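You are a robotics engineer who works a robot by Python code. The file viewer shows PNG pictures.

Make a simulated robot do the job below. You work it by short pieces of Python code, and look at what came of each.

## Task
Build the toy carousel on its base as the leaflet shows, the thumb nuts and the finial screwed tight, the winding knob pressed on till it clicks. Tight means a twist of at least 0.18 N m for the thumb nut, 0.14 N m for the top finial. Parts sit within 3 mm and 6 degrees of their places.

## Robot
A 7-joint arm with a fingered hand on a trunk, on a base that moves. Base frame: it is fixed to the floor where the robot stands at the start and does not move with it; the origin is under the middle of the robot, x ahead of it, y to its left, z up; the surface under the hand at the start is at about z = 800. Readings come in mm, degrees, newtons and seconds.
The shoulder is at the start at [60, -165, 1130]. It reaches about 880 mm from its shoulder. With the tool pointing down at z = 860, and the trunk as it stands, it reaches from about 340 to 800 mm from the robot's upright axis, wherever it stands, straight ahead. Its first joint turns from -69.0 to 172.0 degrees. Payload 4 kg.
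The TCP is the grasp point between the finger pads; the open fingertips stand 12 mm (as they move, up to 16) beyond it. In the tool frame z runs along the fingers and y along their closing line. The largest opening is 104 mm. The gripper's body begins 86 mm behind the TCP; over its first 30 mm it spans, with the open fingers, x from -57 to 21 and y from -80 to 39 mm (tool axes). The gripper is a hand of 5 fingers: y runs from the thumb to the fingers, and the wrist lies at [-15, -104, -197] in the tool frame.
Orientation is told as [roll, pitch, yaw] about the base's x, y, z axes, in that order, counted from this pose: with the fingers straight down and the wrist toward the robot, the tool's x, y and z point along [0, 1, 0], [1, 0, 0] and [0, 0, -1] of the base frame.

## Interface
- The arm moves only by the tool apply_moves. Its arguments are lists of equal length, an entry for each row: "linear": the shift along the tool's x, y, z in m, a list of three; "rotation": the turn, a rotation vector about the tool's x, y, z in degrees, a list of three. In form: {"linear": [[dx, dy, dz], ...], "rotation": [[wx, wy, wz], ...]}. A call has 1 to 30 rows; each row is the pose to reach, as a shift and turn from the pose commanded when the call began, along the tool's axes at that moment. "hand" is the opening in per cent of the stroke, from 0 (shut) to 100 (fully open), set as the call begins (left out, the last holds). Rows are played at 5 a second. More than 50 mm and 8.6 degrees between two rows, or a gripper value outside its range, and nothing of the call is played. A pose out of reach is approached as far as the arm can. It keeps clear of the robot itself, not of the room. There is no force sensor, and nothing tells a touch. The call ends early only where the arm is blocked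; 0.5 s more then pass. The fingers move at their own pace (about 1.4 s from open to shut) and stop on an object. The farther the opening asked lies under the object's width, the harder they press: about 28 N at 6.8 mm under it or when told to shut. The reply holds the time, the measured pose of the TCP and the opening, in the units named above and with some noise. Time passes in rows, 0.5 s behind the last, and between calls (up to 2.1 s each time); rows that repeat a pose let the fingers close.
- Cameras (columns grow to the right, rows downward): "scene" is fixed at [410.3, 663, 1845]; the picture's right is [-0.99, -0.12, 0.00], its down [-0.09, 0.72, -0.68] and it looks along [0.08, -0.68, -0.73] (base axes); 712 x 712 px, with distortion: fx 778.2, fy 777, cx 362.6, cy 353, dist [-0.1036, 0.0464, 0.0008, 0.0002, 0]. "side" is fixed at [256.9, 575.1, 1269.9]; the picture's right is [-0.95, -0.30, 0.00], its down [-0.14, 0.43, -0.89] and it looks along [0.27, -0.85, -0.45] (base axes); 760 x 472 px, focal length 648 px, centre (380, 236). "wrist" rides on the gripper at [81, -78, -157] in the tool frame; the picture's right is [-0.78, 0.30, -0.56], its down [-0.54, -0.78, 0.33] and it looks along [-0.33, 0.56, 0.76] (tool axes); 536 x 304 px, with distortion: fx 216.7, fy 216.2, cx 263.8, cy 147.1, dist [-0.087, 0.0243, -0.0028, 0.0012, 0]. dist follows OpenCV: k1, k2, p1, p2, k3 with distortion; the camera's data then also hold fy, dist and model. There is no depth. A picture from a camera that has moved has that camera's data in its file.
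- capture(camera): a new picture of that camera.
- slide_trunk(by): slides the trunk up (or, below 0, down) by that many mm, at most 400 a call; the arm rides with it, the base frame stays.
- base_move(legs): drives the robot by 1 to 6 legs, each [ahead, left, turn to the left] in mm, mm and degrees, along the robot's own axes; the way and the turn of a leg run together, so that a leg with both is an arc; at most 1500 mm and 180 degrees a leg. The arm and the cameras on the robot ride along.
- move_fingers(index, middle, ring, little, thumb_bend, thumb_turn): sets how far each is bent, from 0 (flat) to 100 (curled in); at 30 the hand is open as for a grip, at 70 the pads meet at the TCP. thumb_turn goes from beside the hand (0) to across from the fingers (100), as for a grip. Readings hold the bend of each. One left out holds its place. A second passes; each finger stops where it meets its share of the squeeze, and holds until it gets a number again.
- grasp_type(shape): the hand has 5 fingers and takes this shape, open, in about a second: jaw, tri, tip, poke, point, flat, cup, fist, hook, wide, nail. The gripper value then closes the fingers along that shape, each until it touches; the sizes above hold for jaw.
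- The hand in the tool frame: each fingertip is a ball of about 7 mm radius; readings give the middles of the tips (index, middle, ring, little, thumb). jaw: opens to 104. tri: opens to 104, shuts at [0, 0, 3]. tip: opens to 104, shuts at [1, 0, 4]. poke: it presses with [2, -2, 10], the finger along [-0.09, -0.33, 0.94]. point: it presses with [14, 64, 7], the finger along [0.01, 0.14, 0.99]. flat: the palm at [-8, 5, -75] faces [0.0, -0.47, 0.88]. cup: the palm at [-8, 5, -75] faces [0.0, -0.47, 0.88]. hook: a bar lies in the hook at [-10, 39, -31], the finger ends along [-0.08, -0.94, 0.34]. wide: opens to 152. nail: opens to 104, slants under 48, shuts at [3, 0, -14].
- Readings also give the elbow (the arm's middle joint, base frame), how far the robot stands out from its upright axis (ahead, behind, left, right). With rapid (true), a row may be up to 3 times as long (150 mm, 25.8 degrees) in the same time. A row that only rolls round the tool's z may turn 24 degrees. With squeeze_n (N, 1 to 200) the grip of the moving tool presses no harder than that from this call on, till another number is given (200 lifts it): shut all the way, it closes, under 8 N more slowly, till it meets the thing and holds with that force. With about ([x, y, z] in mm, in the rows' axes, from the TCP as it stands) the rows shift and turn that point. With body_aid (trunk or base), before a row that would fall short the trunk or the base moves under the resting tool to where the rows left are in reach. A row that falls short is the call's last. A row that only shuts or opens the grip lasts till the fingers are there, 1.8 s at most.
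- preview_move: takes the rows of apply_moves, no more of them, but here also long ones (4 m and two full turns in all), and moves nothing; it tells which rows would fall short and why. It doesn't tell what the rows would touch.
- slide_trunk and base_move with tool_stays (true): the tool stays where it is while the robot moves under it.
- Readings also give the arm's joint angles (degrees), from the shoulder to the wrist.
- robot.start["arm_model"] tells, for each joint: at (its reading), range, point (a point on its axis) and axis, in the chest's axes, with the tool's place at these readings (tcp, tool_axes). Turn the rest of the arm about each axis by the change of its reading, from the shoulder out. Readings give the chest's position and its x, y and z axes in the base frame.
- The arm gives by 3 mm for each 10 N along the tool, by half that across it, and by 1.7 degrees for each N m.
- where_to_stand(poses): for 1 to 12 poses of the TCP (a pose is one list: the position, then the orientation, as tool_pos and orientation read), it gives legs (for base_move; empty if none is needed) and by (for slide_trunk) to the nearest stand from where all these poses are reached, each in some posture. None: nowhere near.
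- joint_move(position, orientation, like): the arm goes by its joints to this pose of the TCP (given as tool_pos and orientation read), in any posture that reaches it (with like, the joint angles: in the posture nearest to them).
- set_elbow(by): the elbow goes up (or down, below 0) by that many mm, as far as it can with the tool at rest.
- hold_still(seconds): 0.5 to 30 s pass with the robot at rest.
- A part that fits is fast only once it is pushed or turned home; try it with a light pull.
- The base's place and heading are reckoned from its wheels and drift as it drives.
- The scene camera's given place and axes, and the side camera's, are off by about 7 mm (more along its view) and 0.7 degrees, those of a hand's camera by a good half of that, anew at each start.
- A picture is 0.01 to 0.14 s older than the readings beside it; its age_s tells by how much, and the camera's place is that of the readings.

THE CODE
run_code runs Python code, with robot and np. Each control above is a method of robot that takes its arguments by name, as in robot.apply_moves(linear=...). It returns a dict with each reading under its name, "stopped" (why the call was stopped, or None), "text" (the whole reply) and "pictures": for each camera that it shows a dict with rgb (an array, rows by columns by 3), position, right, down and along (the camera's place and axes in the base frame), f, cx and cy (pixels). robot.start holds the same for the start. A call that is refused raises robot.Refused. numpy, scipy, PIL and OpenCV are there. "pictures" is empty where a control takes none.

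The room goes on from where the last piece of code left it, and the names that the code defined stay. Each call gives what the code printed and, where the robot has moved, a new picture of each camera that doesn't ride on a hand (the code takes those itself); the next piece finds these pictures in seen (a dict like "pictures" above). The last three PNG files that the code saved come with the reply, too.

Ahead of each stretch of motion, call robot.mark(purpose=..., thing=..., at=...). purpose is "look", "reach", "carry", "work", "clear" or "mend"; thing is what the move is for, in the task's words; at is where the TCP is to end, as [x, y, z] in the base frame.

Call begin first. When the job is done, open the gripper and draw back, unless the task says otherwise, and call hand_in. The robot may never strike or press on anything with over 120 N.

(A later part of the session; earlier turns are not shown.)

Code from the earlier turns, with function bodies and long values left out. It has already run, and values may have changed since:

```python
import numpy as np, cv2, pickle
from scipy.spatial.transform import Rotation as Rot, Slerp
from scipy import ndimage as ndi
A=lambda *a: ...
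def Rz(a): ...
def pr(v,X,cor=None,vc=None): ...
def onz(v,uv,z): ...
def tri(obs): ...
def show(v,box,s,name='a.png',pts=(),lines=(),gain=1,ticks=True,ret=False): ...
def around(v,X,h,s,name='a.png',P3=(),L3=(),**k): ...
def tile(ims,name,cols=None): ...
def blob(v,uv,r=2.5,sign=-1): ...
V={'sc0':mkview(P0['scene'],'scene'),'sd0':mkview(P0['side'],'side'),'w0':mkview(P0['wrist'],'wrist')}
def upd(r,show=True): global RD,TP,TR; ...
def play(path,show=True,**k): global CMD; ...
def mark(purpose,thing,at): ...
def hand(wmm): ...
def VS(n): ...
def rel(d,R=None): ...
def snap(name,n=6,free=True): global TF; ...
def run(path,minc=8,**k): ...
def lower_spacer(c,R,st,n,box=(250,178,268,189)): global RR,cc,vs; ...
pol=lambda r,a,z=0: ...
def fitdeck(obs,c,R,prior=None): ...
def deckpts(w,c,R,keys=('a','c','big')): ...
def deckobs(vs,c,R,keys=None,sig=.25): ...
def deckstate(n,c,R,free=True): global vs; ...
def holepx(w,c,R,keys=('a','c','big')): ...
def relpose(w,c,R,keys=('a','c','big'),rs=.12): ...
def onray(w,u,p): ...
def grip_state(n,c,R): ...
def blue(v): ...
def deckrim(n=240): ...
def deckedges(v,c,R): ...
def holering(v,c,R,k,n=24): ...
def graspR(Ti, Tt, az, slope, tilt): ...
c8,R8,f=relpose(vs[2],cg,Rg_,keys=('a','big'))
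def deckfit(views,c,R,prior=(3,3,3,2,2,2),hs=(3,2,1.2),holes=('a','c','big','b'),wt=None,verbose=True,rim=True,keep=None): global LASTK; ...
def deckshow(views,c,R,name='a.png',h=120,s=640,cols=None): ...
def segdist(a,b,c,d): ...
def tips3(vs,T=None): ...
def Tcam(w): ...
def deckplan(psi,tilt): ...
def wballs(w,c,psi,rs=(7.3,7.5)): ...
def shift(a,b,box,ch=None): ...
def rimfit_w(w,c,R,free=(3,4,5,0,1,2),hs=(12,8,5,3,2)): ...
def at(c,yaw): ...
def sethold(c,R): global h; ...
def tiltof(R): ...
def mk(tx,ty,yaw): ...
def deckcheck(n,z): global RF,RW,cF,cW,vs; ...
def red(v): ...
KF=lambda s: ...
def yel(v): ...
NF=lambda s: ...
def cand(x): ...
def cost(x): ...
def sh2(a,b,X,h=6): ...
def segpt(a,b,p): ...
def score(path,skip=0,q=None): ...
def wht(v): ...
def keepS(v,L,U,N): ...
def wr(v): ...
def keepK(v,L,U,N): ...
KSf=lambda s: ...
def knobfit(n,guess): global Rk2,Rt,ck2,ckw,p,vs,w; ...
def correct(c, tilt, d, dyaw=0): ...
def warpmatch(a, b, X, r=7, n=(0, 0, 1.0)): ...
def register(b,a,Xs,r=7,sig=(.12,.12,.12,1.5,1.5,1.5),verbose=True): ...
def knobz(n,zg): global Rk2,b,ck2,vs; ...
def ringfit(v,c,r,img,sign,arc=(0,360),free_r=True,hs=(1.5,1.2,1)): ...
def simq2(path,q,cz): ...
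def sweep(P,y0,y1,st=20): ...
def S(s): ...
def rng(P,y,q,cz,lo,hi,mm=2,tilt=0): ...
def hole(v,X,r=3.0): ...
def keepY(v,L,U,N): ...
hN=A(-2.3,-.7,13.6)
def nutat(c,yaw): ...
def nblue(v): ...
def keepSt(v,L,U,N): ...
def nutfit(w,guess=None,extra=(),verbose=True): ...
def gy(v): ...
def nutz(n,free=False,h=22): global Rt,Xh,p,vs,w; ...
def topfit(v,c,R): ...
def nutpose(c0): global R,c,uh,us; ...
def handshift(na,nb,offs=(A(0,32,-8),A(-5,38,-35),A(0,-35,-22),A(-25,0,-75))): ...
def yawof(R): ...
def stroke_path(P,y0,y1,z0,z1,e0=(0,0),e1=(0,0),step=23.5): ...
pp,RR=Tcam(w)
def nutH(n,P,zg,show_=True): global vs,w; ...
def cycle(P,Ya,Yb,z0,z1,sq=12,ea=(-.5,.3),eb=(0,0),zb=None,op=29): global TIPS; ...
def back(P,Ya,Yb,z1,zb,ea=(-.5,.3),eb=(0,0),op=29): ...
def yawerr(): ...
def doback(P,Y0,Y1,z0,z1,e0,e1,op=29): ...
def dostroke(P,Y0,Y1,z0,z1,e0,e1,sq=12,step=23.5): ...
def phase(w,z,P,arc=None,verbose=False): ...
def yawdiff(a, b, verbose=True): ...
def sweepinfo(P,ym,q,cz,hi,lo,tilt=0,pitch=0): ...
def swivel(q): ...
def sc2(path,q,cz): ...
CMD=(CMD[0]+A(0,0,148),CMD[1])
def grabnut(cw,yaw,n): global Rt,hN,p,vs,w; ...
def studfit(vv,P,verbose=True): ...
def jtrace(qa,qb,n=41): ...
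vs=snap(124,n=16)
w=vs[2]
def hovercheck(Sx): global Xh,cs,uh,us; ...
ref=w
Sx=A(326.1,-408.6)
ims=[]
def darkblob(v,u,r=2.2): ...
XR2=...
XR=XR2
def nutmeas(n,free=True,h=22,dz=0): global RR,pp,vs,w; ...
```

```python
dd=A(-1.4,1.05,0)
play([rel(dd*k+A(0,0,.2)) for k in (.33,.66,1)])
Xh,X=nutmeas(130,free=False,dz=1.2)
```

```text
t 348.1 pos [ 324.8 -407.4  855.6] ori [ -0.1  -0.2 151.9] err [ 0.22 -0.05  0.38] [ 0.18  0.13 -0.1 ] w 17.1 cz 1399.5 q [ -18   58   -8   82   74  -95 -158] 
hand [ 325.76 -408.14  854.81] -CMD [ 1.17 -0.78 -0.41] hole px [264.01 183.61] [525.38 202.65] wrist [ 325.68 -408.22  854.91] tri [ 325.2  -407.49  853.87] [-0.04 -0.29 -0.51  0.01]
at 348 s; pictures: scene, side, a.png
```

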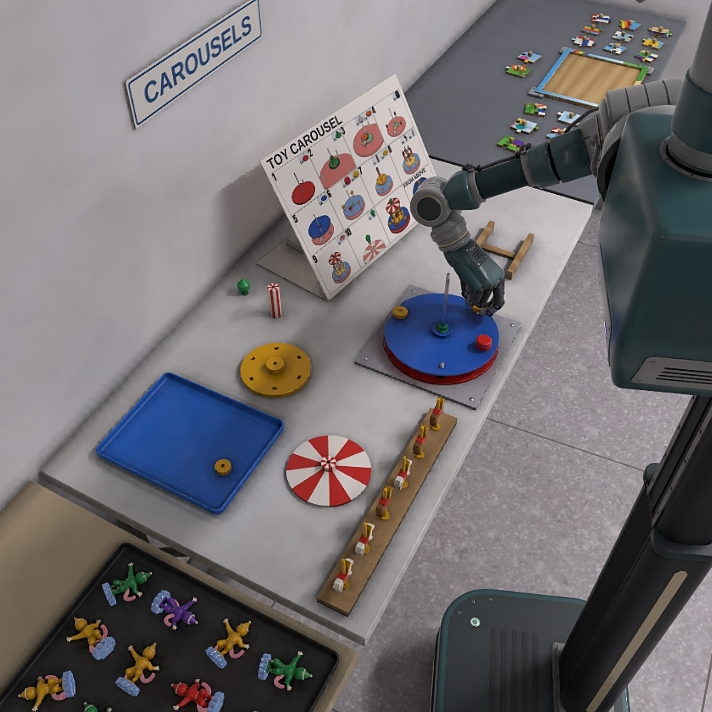

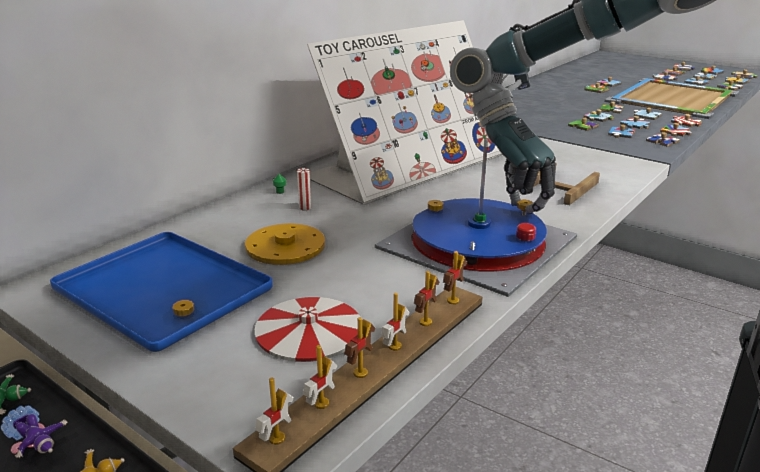

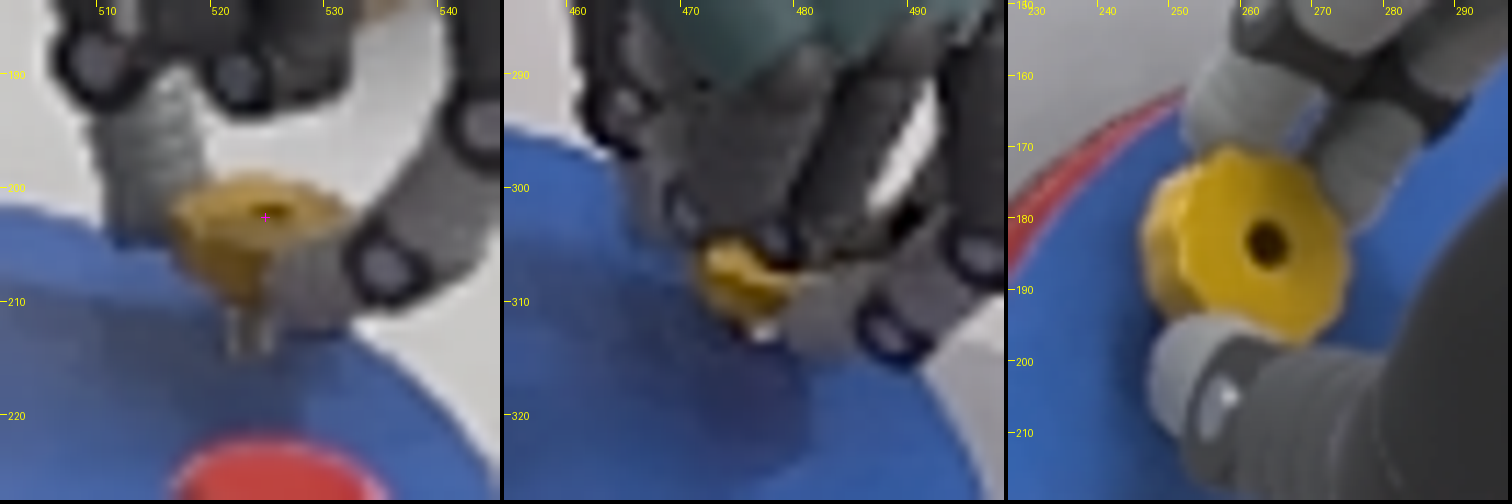

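```python
Cc=A(325.7,-407.9)
play([rel((0.1,0,-3)),rel((0.2,0,-5.9))])
Xh,X=nutmeas(131,free=False,dz=1.2)
zc=CMD[0][2]; path=stroke_path(Cc,152,-56,zc,zc-.3,Cc-CMD[0][:2],(0,0),step=19)
print(S(score(path)))
assert 849<X[2]<851.5
mark('work','thumb nut',path[-1][0])
run(path)
vs=snap('131a',n=8); f=RD['fingertips']; print(f[0],f[1],f[4],RD['elbow'])
tile([show(vs[2],(230,150,298,220),7,ret=True,gain=1.3),around(vs[0],A(*Cc,848),22,11,ret=True,gain=1.3),around(vs[1],A(*Cc,848),22,11,ret=True,gain=1.3)],'a.png',3)
```

```text
t 348.7 pos [ 325.7 -407.4  849.7] ori [ -0.1  -0.2 151.9] err [ 0.92 -0.05  0.38] [ 0.18  0.13 -0.1 ] w 17.4 cz 1399.6 q [ -17   57   -8   81   74  -95 -158] 
hand [ 325.95 -408.29  849.62] -CMD [ 1.16 -0.94  0.3 ] hole px [264.24 183.63] [524.53 204.86] wrist [ 325.89 -408.13  849.72] tri [ 325.75 -408.08  849.65] [-0.02 -0.13 -0.23  0.01]
{'e': 0.04, 'm': 12.9, 'M': [20, 13, 97, 34, 71, 22, 23], 'ax': 18, 'horse': 169, 'leaf': 206, 'dq': 25, 'fa': 145, 'n': 11, 'q': [-25, -10, 50, 110, 8, -49, 8], 'ez': 1207}
end q [-25 -10  50 110   8 -49   8] min margins [20 13 97 34 71 22 23] elbow-axle 347 elbow end [  55.04  -82.47 1088.58] err 0.0 {'leaf': 206, 'axle': 18, 'horse': 169}
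would fall short: row 10, 11 (row 10: joint 3, 7 at its end (1 is at the shoulder); short by 2.0 mm and 77.0 degrees; another posture of the arm reaches the last pose; with body_aid the robot looks for a place from which the rows are in reach)
fingertips at the last pose, as now bent (base frame): [[341.0, -416.0, 845.0], [327.0, -425.0, 845.0], [302.0, -418.0, 914.0], [292.0, -424.0, 919.0], [316.0, -394.0, 846.0]]
Traceback (most recent call last):
  File "code215", line 8, in <module>
    run(path)
    ~~~^^^^^^
  File "code68", line 3, in run
    if 'every row' not in r['text'] or min(pc.values())<minc: print(r['text']); raise Exception('path not ok')
                                                                                ^^^^^^^^^^^^^^^^^^^^^^^^^^^^^^
Exception: path not ok
at 349 s; pictures: scene, side, a.png
```

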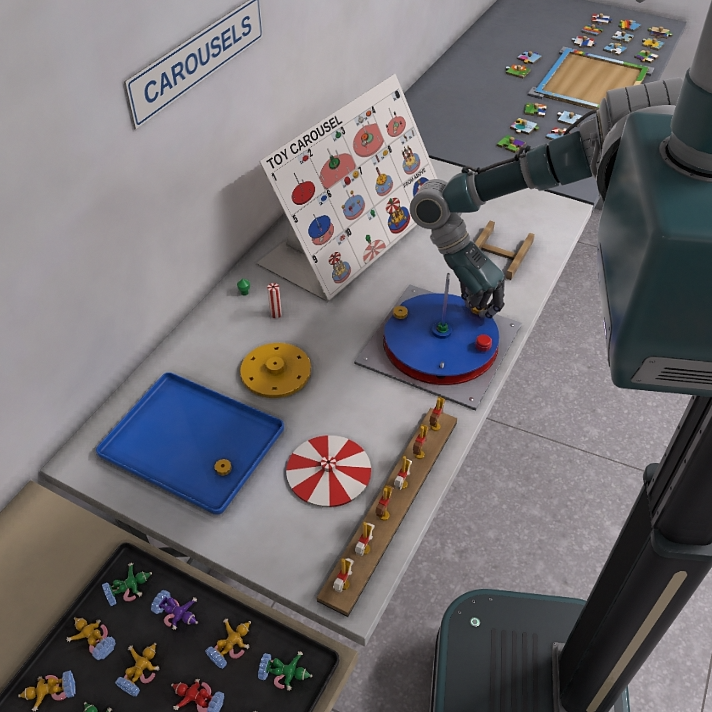

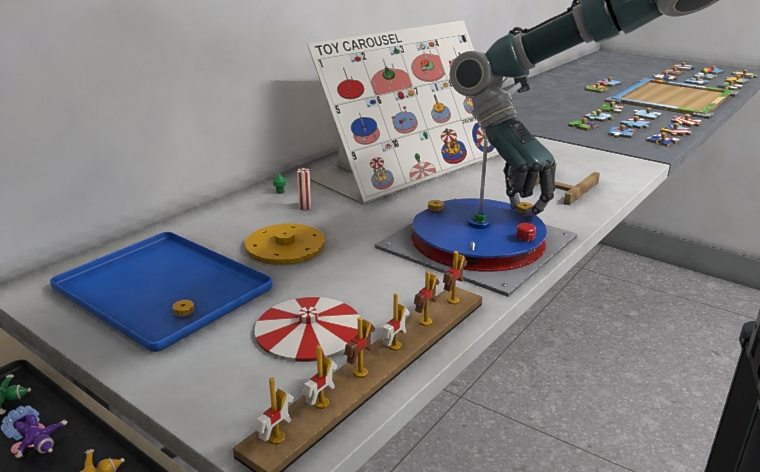

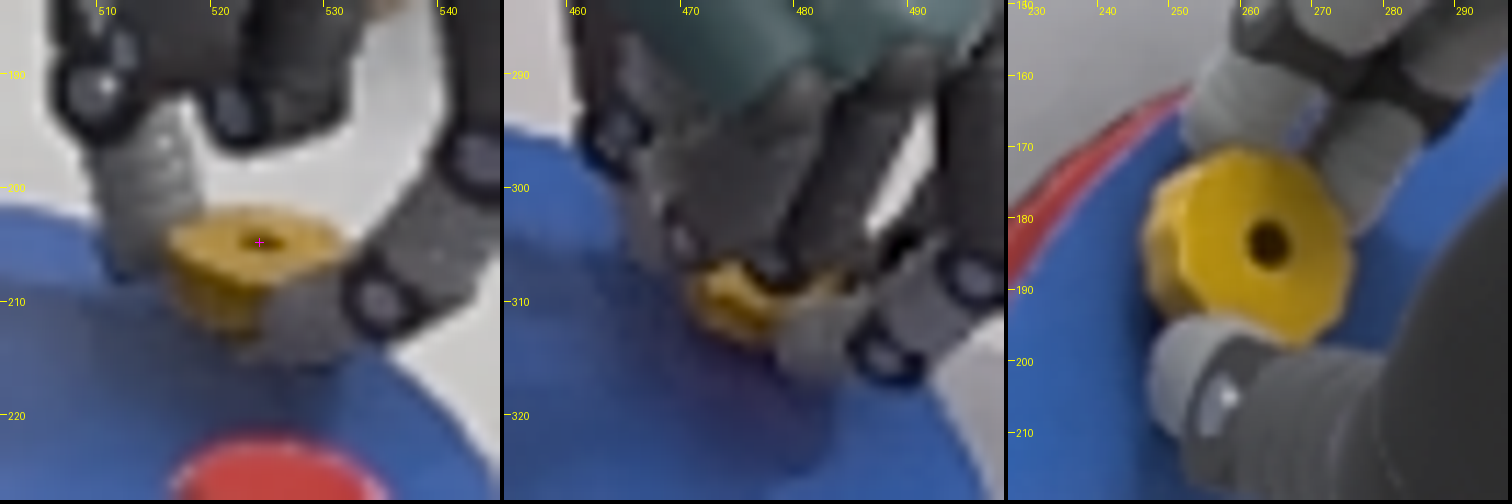

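```python
def rows(path):
    p0,R0_=CMD; rot=[]; last=np.zeros(3)
    for p,R in path:
        r=np.degrees(Rot.from_matrix(R0_.T@R).as_rotvec()); n=np.linalg.norm(r)
        if n>1e-6:
            r2=r*(n-360)/n
            if np.linalg.norm(r2-last)<np.linalg.norm(r-last): r=r2
        rot.append(r.tolist()); last=r
    return dict(linear=[(R0_.T@(A(p)-p0)/1000).tolist() for p,R in path],rotation=rot)
path=stroke_path(Cc,152,-56,zc-.7,zc-1.0,Cc-CMD[0][:2],(0,0),step=19)
print(np.round(rows(path)['rotation'][-3:],1))
mark('work','thumb nut',path[-1][0])
run(path)
vs=snap('131a',n=8); f=RD['fingertips']; print(f[0],f[1],f[4],RD['elbow'])
tile([show(vs[2],(230,150,298,220),7,ret=True,gain=1.3),around(vs[0],A(*Cc,848),22,11,ret=True,gain=1.3),around(vs[1],A(*Cc,848),22,11,ret=True,gain=1.3)],'a.png',3)
```

```text
[[  0.    0.  170.2]
 [  0.    0.  189.1]
 [  0.    0.  208. ]]
end q [-25 -10  50 110   8 -49   7] min margins [20 13 97 34 71 22 23] elbow-axle 347 elbow end [  55.37  -82.32 1088.46] err 0.0 {'leaf': 205, 'axle': 18, 'horse': 169}
t 351.3 pos [ 324.4 -409.9  849.9] ori [  0.3  -0.2 -56.4] err [-1.3  -2.    1.58] [ 0.   -0.36 -0.4 ] w 16.0 cz 1399.7 q [-33  -2  41 110   6 -47  23] 
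[9.8, 15.1, 3.7] [-9.7, 15.2, 4.1] [0.1, -17.3, 3.0] [15.3, -121.6, 1108.5]
at 351 s; pictures: scene, side, a.png
```

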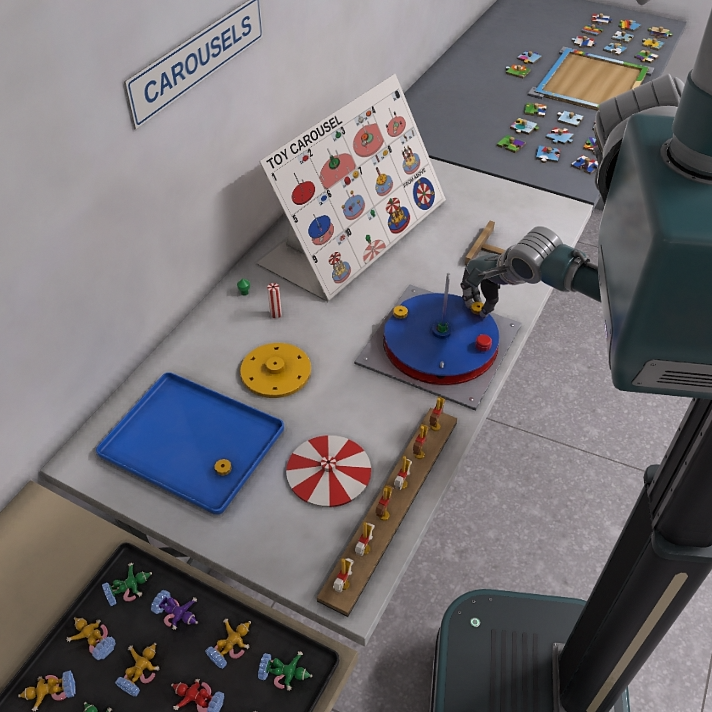

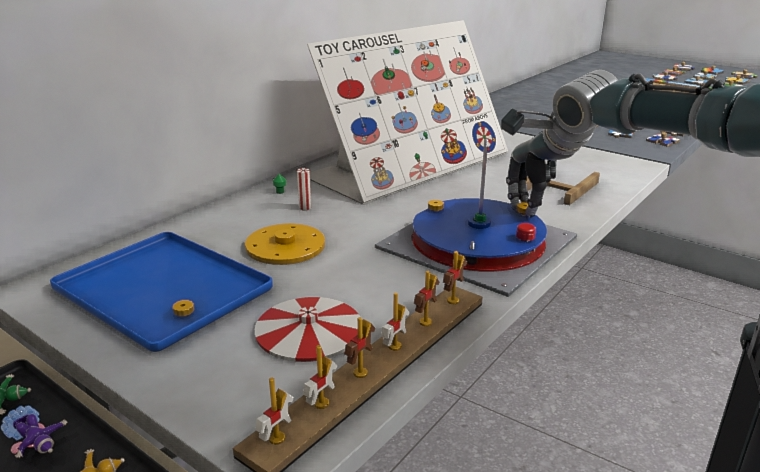

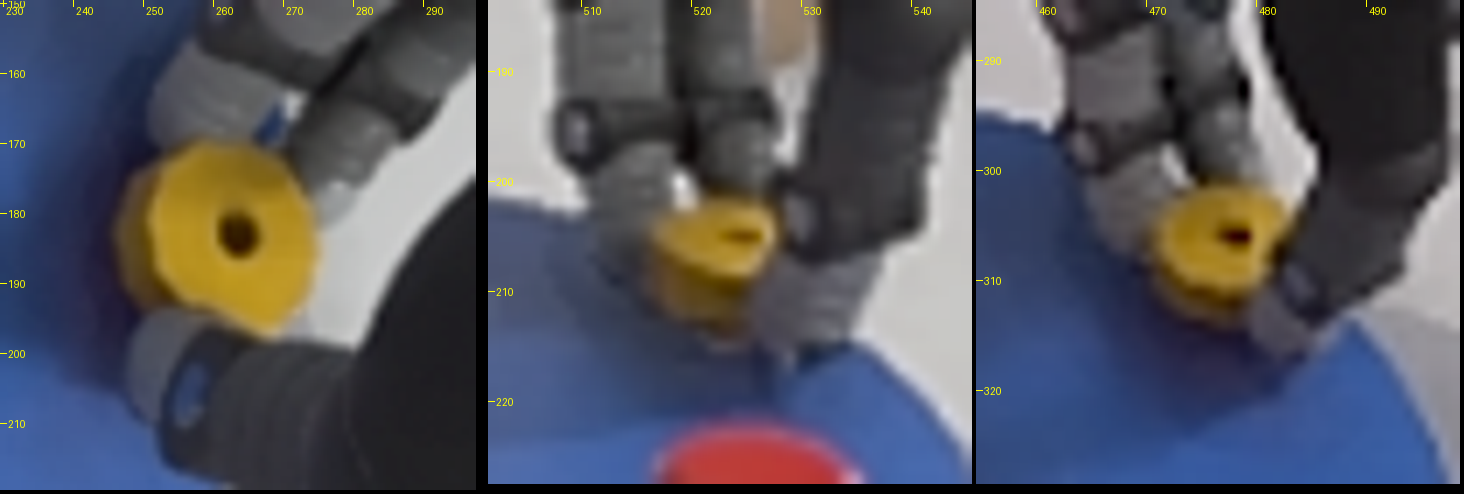

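```python
def chk(path):
    r=robot.preview_move(**rows(path)); assert 'every row' in r['text'],r['text']
def thumbx(w): 
    g=w['rgb'].astype(float); s=(g.max(2)-g.min(2))/(g.max(2)+8); row=s[201:206,238:262].mean(0); k=np.where(row<.22)[0]
    return 238+k[0] if len(k) else None
def sidez(P,zg,v=None):
    a=v or vs[0]; X=A(P[0],P[1],zg); u=darkblob(a,pr(a,X)); return u,round(zg+(u[1]-pr(a,X)[1])/(pr(a,X+A(0,0,1))[1]-pr(a,X)[1]),2)
print(sidez(Cc,849.6,V['sd131']),sidez(Cc,849.6,V['sd131a']),thumbx(V['w131a']),thumbx(V['w117a']),thumbx(V['w118a']))
Ya,Yb=152,-56; ea=(.6,-.6); eb=(-.4,-.6); z=849.3; ims=[]; zprev=CMD[0][2]
for n in range(132,136):
    pb=stroke_path(Cc,Yb,Ya,zprev,847.6,eb if n>132 else (0,0),ea); chk(pb); doback(Cc,Yb,Ya,zprev,847.6,eb if n>132 else (0,0),ea)
    vs=snap(n,n=12); u,z=sidez(Cc,z); print(n,u,z,'sw',swivel(A(RD['joint angles'])),'T-CMD',vs[2]['T'][0]-CMD[0],hole(vs[2],A(*Cc,z)))
    chk(stroke_path(Cc,Ya,Yb,847.6,847.0,ea,eb)); dostroke(Cc,Ya,Yb,847.6,847.0,ea,eb); zprev=847.0
    va=snap('%da'%n,n=8); tx=thumbx(va[2]); print('   thumb',tx)
    ims+=[show(vs[2],(238,158,290,212),5,ret=True,gain=1.3),show(va[2],(238,158,290,212),5,ret=True,gain=1.3),show(vs[0],(508,192,540,222),8.2,ret=True,gain=1.3)]
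    if RD['fingertips'][4][0]<-2.8: break
tile(ims,'a.png',6)
```

```text
(array([524.53, 204.86]), np.float64(849.74)) (array([521.85, 199.46]), np.float64(859.31)) 261 249 254
132 [524.63 205.08] 849.36 sw -117 T-CMD [ 0.09  0.58 -0.43] [262.83 182.74]
  t 360.6 yawerr -0.3 err [-3.9 -1.8 -0.4] w 13.2 [8.3, 14.4, 5.6] [-8.8, 9.7, 3.9] [0.6, -19.0, 2.5] [-44  14  26 110  -1 -46  52]
   thumb 249
133 [525.7  206.24] 847.29 sw -117 T-CMD [-0.36  0.05  0.11] [266.53 181.4 ]
  t 367.9 yawerr -0.0 err [-1.6  1.  -0.1] w 18.1 [9.7, 15.7, 4.1] [-8.2, 16.7, 3.5] [-0.7, -15.0, 2.5] [-44  14  27 110   0 -46  51]
   thumb 261
134 [524.54 205.64] 848.36 sw -117 T-CMD [ 0.09 -0.47  0.16] [263.51 184.31]
  t 375.2 yawerr -0.1 err [-3.5 -0.5  0.5] w 17.7 [9.2, 14.3, 4.0] [-8.8, 12.0, 3.0] [-0.8, -19.5, 1.7] [-44  13  27 109   1 -46  49]
   thumb 251
135 [525.61 206.97] 845.99 sw -117 T-CMD [ 0.18 -0.2   0.19] [266.58 182.14]
  t 382.6 yawerr -0.0 err [-0.9  0.4  0.4] w 17.9 [8.8, 14.5, 3.7] [-9.1, 14.5, 3.8] [0.6, -17.1, 2.5] [-44  14  27 110   0 -46  51]
   thumb 261
at 383 s; pictures: scene, side, a.png
```

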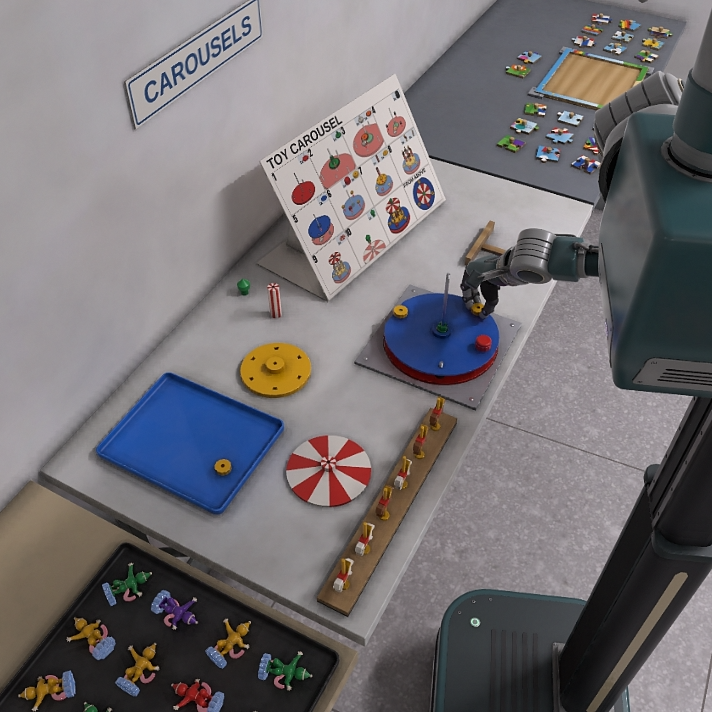

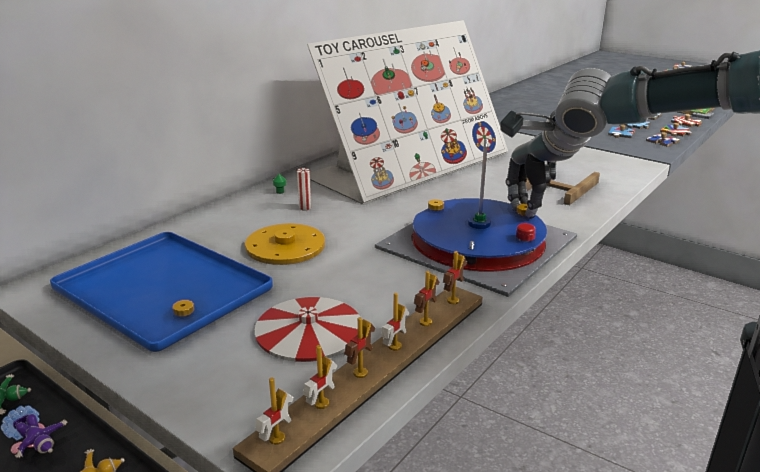

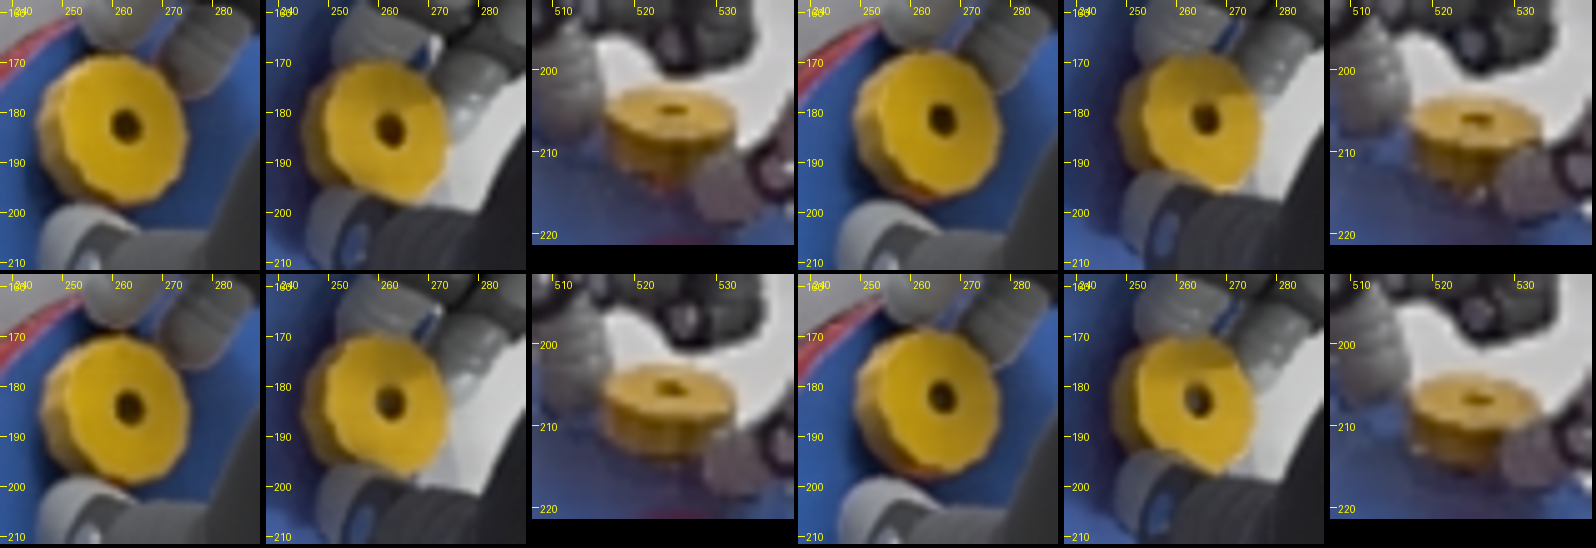

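```python
def centre(w,zn):
    # world shift that brings the TCP over the nut's hole (top at zn)
    p,Rt=w['T']; uh=hole(w,A(p[0],p[1],zn)); X=onz(w,uh,zn+(p[2]-CMD[0][2])); d=(X-p)[:2]; print('   hole',uh,'off',d); return d
def grip_turn(P,Ya,Ys,z0,z1,d,eb,sq=12,step=23.5,n=None):
    P0=CMD[0][:2]+d; play([(A(*P0,z0),CMD[1])],hand=0,squeeze_n=sq,show=False); y=Ya; Pe=A(P)-A(eb); tot=Ys[-1]-Ya
    for k,y1 in enumerate(Ys):
        f0,f1=(y-Ya)/tot,(y1-Ya)/tot; Pa,Pb=P0+(Pe-P0)*f0,P0+(Pe-P0)*f1
        path=stroke_path((0,0),y,y1,z0+(z1-z0)*f0,z0+(z1-z0)*f1,-Pa,-Pb,step); chk(path); play(path,show=False); assert not RD['stopped'],RD['text']; y=y1
        f=RD['fingertips']; va=snap('%sa%d'%(n,k),n=8); ims.append(show(va[2],(238,158,290,212),5,ret=True,gain=1.5))
        print('  t',RD['t'],'yaw',y,'yawerr',round(yawerr(),2),'err',TP-CMD[0],f[0],f[1],f[4],np.round(RD['joint angles']).astype(int))
        if f[4][0]<-2.6: return y,True
    return y,False
def go_back(P,Y1,zb,ea,op=29):
    y0=yawof(CMD[1]); y0=y0-360 if y0>Y1 else y0
    pb=stroke_path((0,0),y0,Y1,CMD[0][2],zb,-CMD[0][:2],-(A(P)-A(ea))); chk(pb); play([CMD]+pb,hand=hand(op),show=False); assert not RD['stopped'],RD['text']
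ims=[]; Cc=A(325.4,-407.7); ea=(0,0); eb=(-1.2,-.4)
for n,zn,Ys in ((136,847.3,[-56]),(137,846.8,[48,-56])):
    go_back(Cc,Ya,847.3,ea); vs=snap(n,n=12); print(n,sidez(Cc,zn)); ims.append(show(vs[2],(238,158,290,212),5,ret=True,gain=1.3))
    y,st=grip_turn(Cc,Ya,Ys,847.2,846.8,centre(vs[2],zn),eb,n=n)
    if st: break
tile(ims,'a.png',5)
```

```text
136 (array([524.9 , 206.65]), np.float64(846.69))
   hole [263.25 183.44] off [-0.24 -0.81]
  t 392.1 yaw -56 yawerr -0.0 err [-0.5 -1.  -0.3] [8.5, 16.4, 3.4] [-8.3, 15.1, 4.3] [1.4, -17.9, 3.3] [-44  14  26 110   0 -47  51]
137 (array([523.3 , 206.72]), np.float64(846.57))
   hole [263.98 183.52] off [-0.27  0.32]
  t 399.4 yaw 48 yawerr -0.0 err [-2.36  0.34 -1.1 ] [7.6, 16.9, 2.9] [-9.4, 14.9, 3.5] [0.0, -17.0, 1.4] [-48  82 -22  85   5  29  34]
  t 401.9 yaw -56 yawerr 0.1 err [-1.1  0.2 -0.5] [8.3, 16.0, 2.3] [-10.3, 15.4, 2.9] [-1.0, -17.2, 2.3] [-43  13  27 109   0 -46  50]
at 402 s; pictures: scene, side, a.png
```

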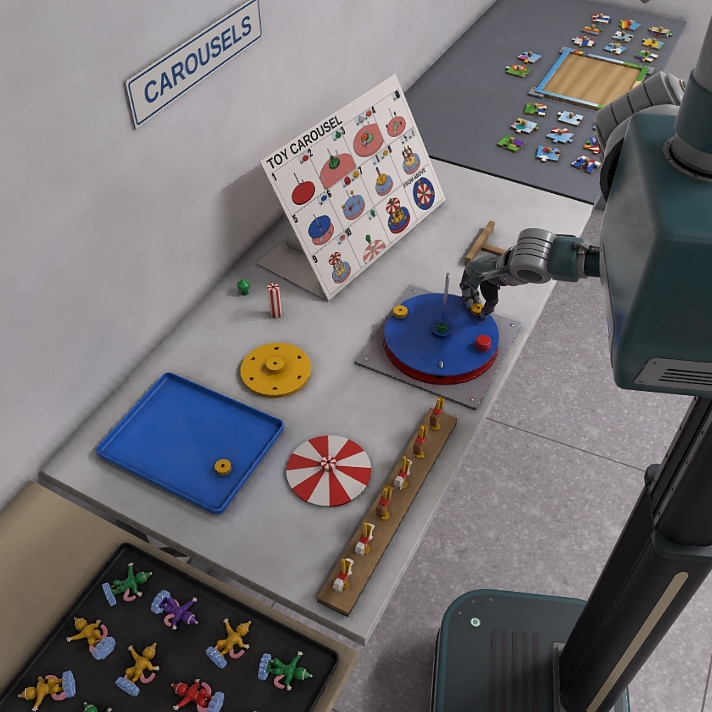

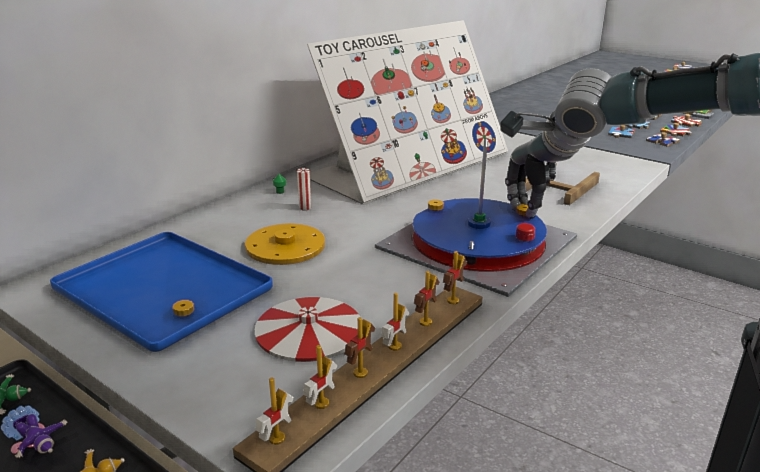

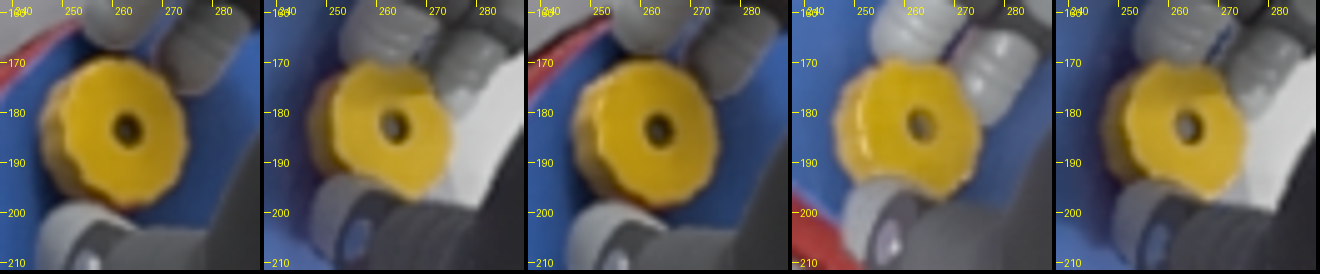

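```python
ims=[]; Cc=A(325.8,-407.7)
go_back(Cc,84,847.0,(-1.2,0)); vs=snap(138,n=12); ims.append(show(vs[2],(238,158,290,212),5,ret=True,gain=1.3)); print(phase(vs[2],846.3,Cc))
y,st=grip_turn(Cc,84,[37,-10,-56],847.0,846.8,centre(vs[2],846.3),eb,n=138)
for k in range(3):
    if 'w138a%d'%k in V: print(phase(V['w138a%d'%k],846.2,Cc,arc=1))
tile(ims,'a.png',5)
```

```text
(np.float64(23.0), np.float64(0.14), 121)
   hole [260.68 181.97] off [-3.34  0.47]
  t 407.4 yaw 37 yawerr -0.2 err [ 0.22 -0.64 -0.53] [9.1, 13.0, 4.2] [-9.1, 15.7, 2.9] [-1.0, -18.6, 2.4] [-56  80 -15  87  18  24  29]
  t 408.3 yaw -10 yawerr 0.4 err [-0.5  -0.42 -0.07] [9.1, 13.0, 4.2] [-9.4, 15.6, 3.7] [-2.4, -17.1, 3.3] [-61  45  16 101  35 -12  19]
  t 409.2 yaw -56 yawerr -0.1 err [-1.   0.2 -0.1] [9.4, 13.3, 4.1] [-9.8, 16.3, 4.4] [-1.0, -18.4, 3.0] [-43  12  28 109   0 -46  49]
(np.float64(17.5), np.float64(0.14), 150)
(np.float64(15.2), np.float64(0.15), 149)
(np.float64(20.3), np.float64(0.12), 106)
at 409 s; pictures: scene, side, a.png
```

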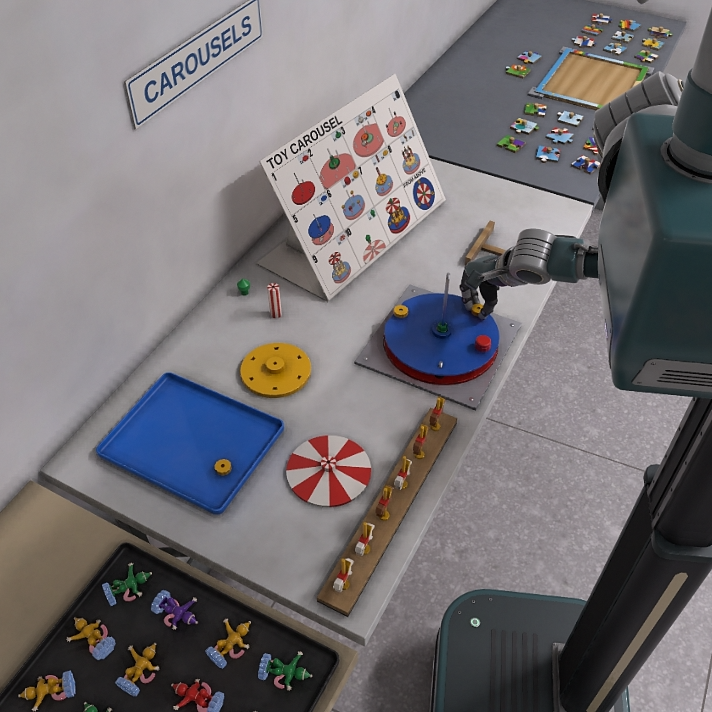

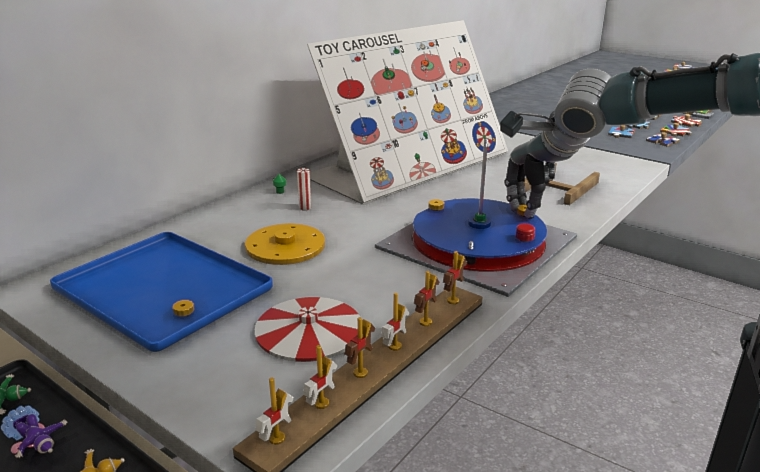

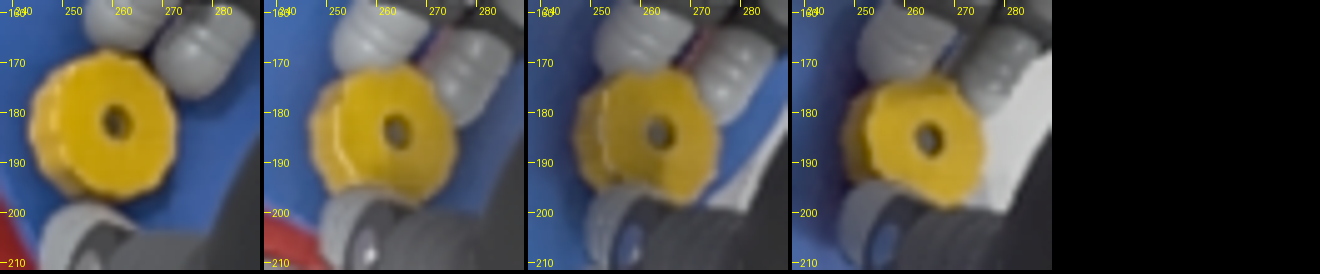

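```python
deckfit(VS('138a2')[:2],A(390,-350,833),Rz(160),holes=(),prior=(4,4,4,4,4,4),hs=(4,3,2,1.2))
ims=[]
go_back(Cc,-6,846.7,(-.5,0)); vs=snap(139,n=16); ims.append(show(vs[2],(238,158,290,212),7,ret=True,gain=1.3)); print(phase(vs[2],846,Cc,arc=1))
d=centre(vs[2],845.9); Pn=CMD[0][:2]+d
y,st=grip_turn(Pn,-6,[-51],846.7,846.6,d,(0,0),sq=20,step=12,n=139)
print(phase(V['w139a0'],846,Cc,arc=1))
play([CMD],hand=hand(29)); vs=snap('139b',n=16); print(phase(vs[2],846,Cc,arc=1)); yawdiff(V['w139a0'],vs[2])
ims=[show(V[k],(238,158,290,212),9,ret=True,gain=1.4) for k in ('w139','w139a0','w139b')]
tile(ims,'a.png',3)
deckfit(vs[:2],A(390,-350,833),Rz(160),holes=(),prior=(4,4,4,4,4,4),hs=(4,3,2,1.2))
```

```text
deck [ 388.44 -350.43  832.64] tilt [-0.43 -0.5 ] yaw 156.52 sd [0.24 0.74 0.52 0.24 0.21 1.43] g [0.13 0.   0.23 0.  ] [('si', 'rim', 128, 0.14), ('sc', 'rim', 106, 0.06)]
(np.float64(23.7), np.float64(0.17), 155)
   hole [262.01 185.8 ] off [-2.3   1.07]
  t 413.3 yaw -51 yawerr 0.0 err [-4.3  -1.57  0.4 ] [9.3, 15.7, 3.7] [-9.2, 12.6, 3.3] [-4.7, -15.1, 1.6] [-45  14  28 109   4 -42  44]
(np.float64(23.1), np.float64(0.21), 123)
t 415.4 pos [ 324.3 -407.1  846.8] ori [  0.3  -0.1 -50.9] err [ 0.3  -0.47  0.2 ] [ 0.11 -0.3   0.1 ] w 30.1 cz 1400.1 q [-45  14  28 109   4 -42  44] 
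(np.float64(21.2), np.float64(0.14), 137)
turn [-0.07 -0.16  0.37] tcp shift [1.27 1.02 0.95] n 125 far 66 med 0.158
deck [ 388.6  -349.59  832.48] tilt [-0.55 -0.64] yaw 156.02 sd [0.26 0.74 0.54 0.25 0.24 1.43] g [0.2 0.  0.3 0. ] [('si', 'rim', 123, 0.16), ('sc', 'rim', 103, 0.06)]
at 415 s; pictures: scene, side, a.png
```

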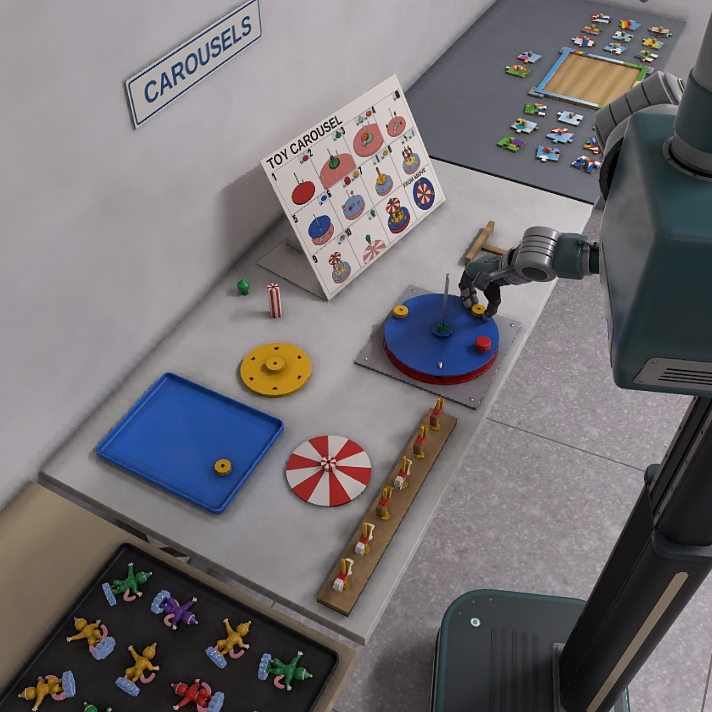

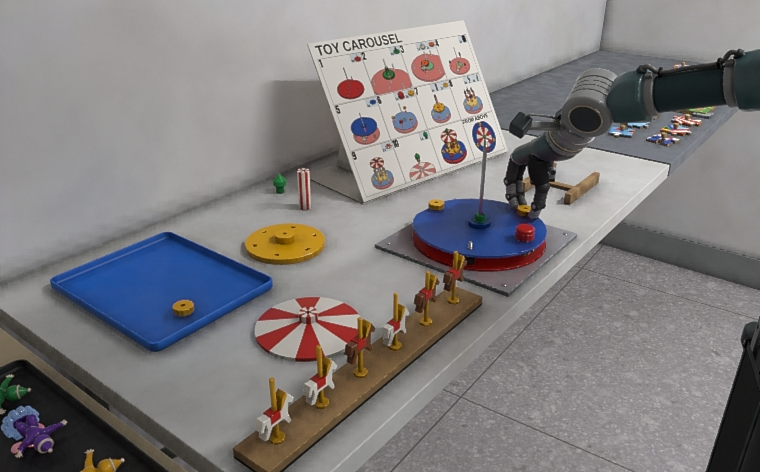

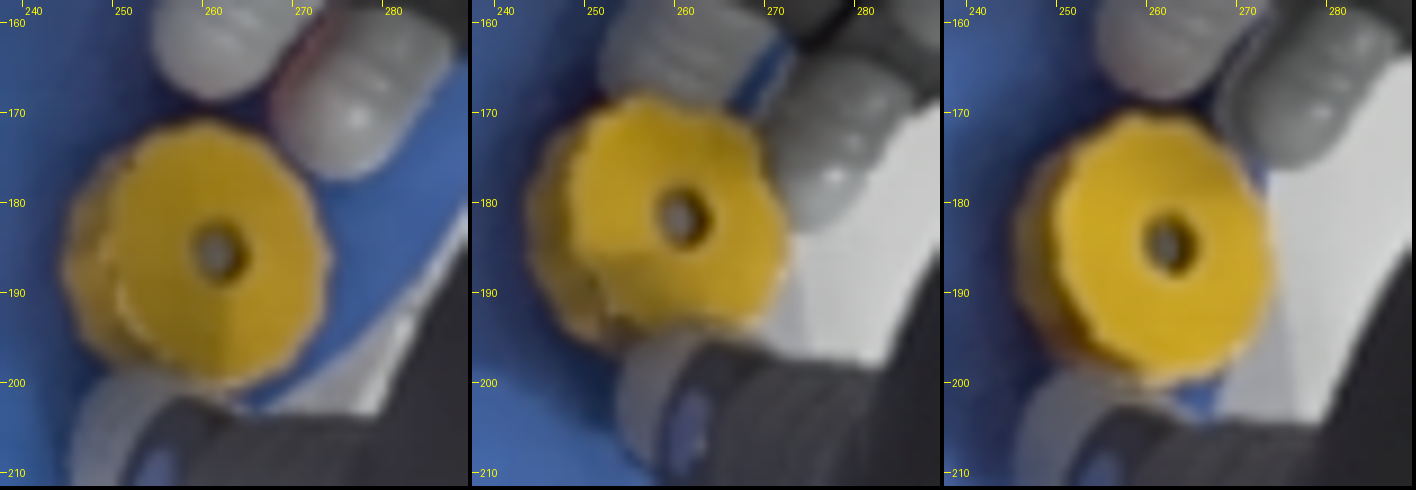

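```python
ims=[]
go_back(Pn,-21,846.6,(-.3,0)); vs=snap(140,n=16); print(phase(vs[2],846,Cc,arc=1))
d=centre(vs[2],845.9)+(CMD[1]@A(1.2,0,0))[:2]; Pn=CMD[0][:2]+d
y,st=grip_turn(Pn,-21,[-51],846.6,846.5,d,(0,0),sq=25,step=10,n=140)
print(phase(V['w140a0'],846,Cc,arc=1))
play([CMD],hand=hand(34)); vs=snap('140b',n=16); print(phase(vs[2],846,Cc,arc=1)); yawdiff(V['w140a0'],vs[2])
ims=[show(V[k],(238,158,290,212),9,ret=True,gain=1.4) for k in ('w140','w140a0','w140b')]
tile(ims,'a.png',3)
deckfit(vs[:2],A(390,-350,833),Rz(160),holes=(),prior=(4,4,4,4,4,4),hs=(4,3,2,1.2)); cA=studfit(vs[:2],(385,-263))
```

```text
(np.float64(22.4), np.float64(0.16), 147)
   hole [262.24 184.5 ] off [-0.76  1.45]
  t 418.3 yaw -51 yawerr 0.4 err [ 0.73  1.05 -0.6 ] [9.6, 11.4, 2.9] [-8.1, 17.5, 4.6] [-7.1, -15.9, 2.2] [-45  13  28 109   4 -42  43]
(np.float64(19.1), np.float64(0.22), 125)
t 419.8 pos [ 324.1 -405.   846.1] ori [  0.1  -0.2 -50.8] err [ 0.13 -0.95 -0.4 ] [-0.09 -0.2   0.2 ] w 35.7 cz 1398.3 q [-45  13  28 109   3 -43  43] 
(np.float64(18.3), np.float64(0.19), 158)
turn [-0.02  0.15 -0.3 ] tcp shift [-1.51 -0.9  -0.37] n 107 far 58 med 0.106
deck [ 388.24 -350.21  832.48] tilt [-0.5  -0.48] yaw 155.86 sd [0.25 0.74 0.53 0.25 0.23 1.38] g [0.15 0.   0.23 0.  ] [('si', 'rim', 121, 0.13), ('sc', 'rim', 100, 0.07)]
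fit c [ 386.82 -263.15  833.  ] axis [0. 0.] g [0.1  0.06] sd [0.14 0.19] n [84, 78] med [0.22, 0.19]
at 420 s; pictures: scene, side, a.png
```

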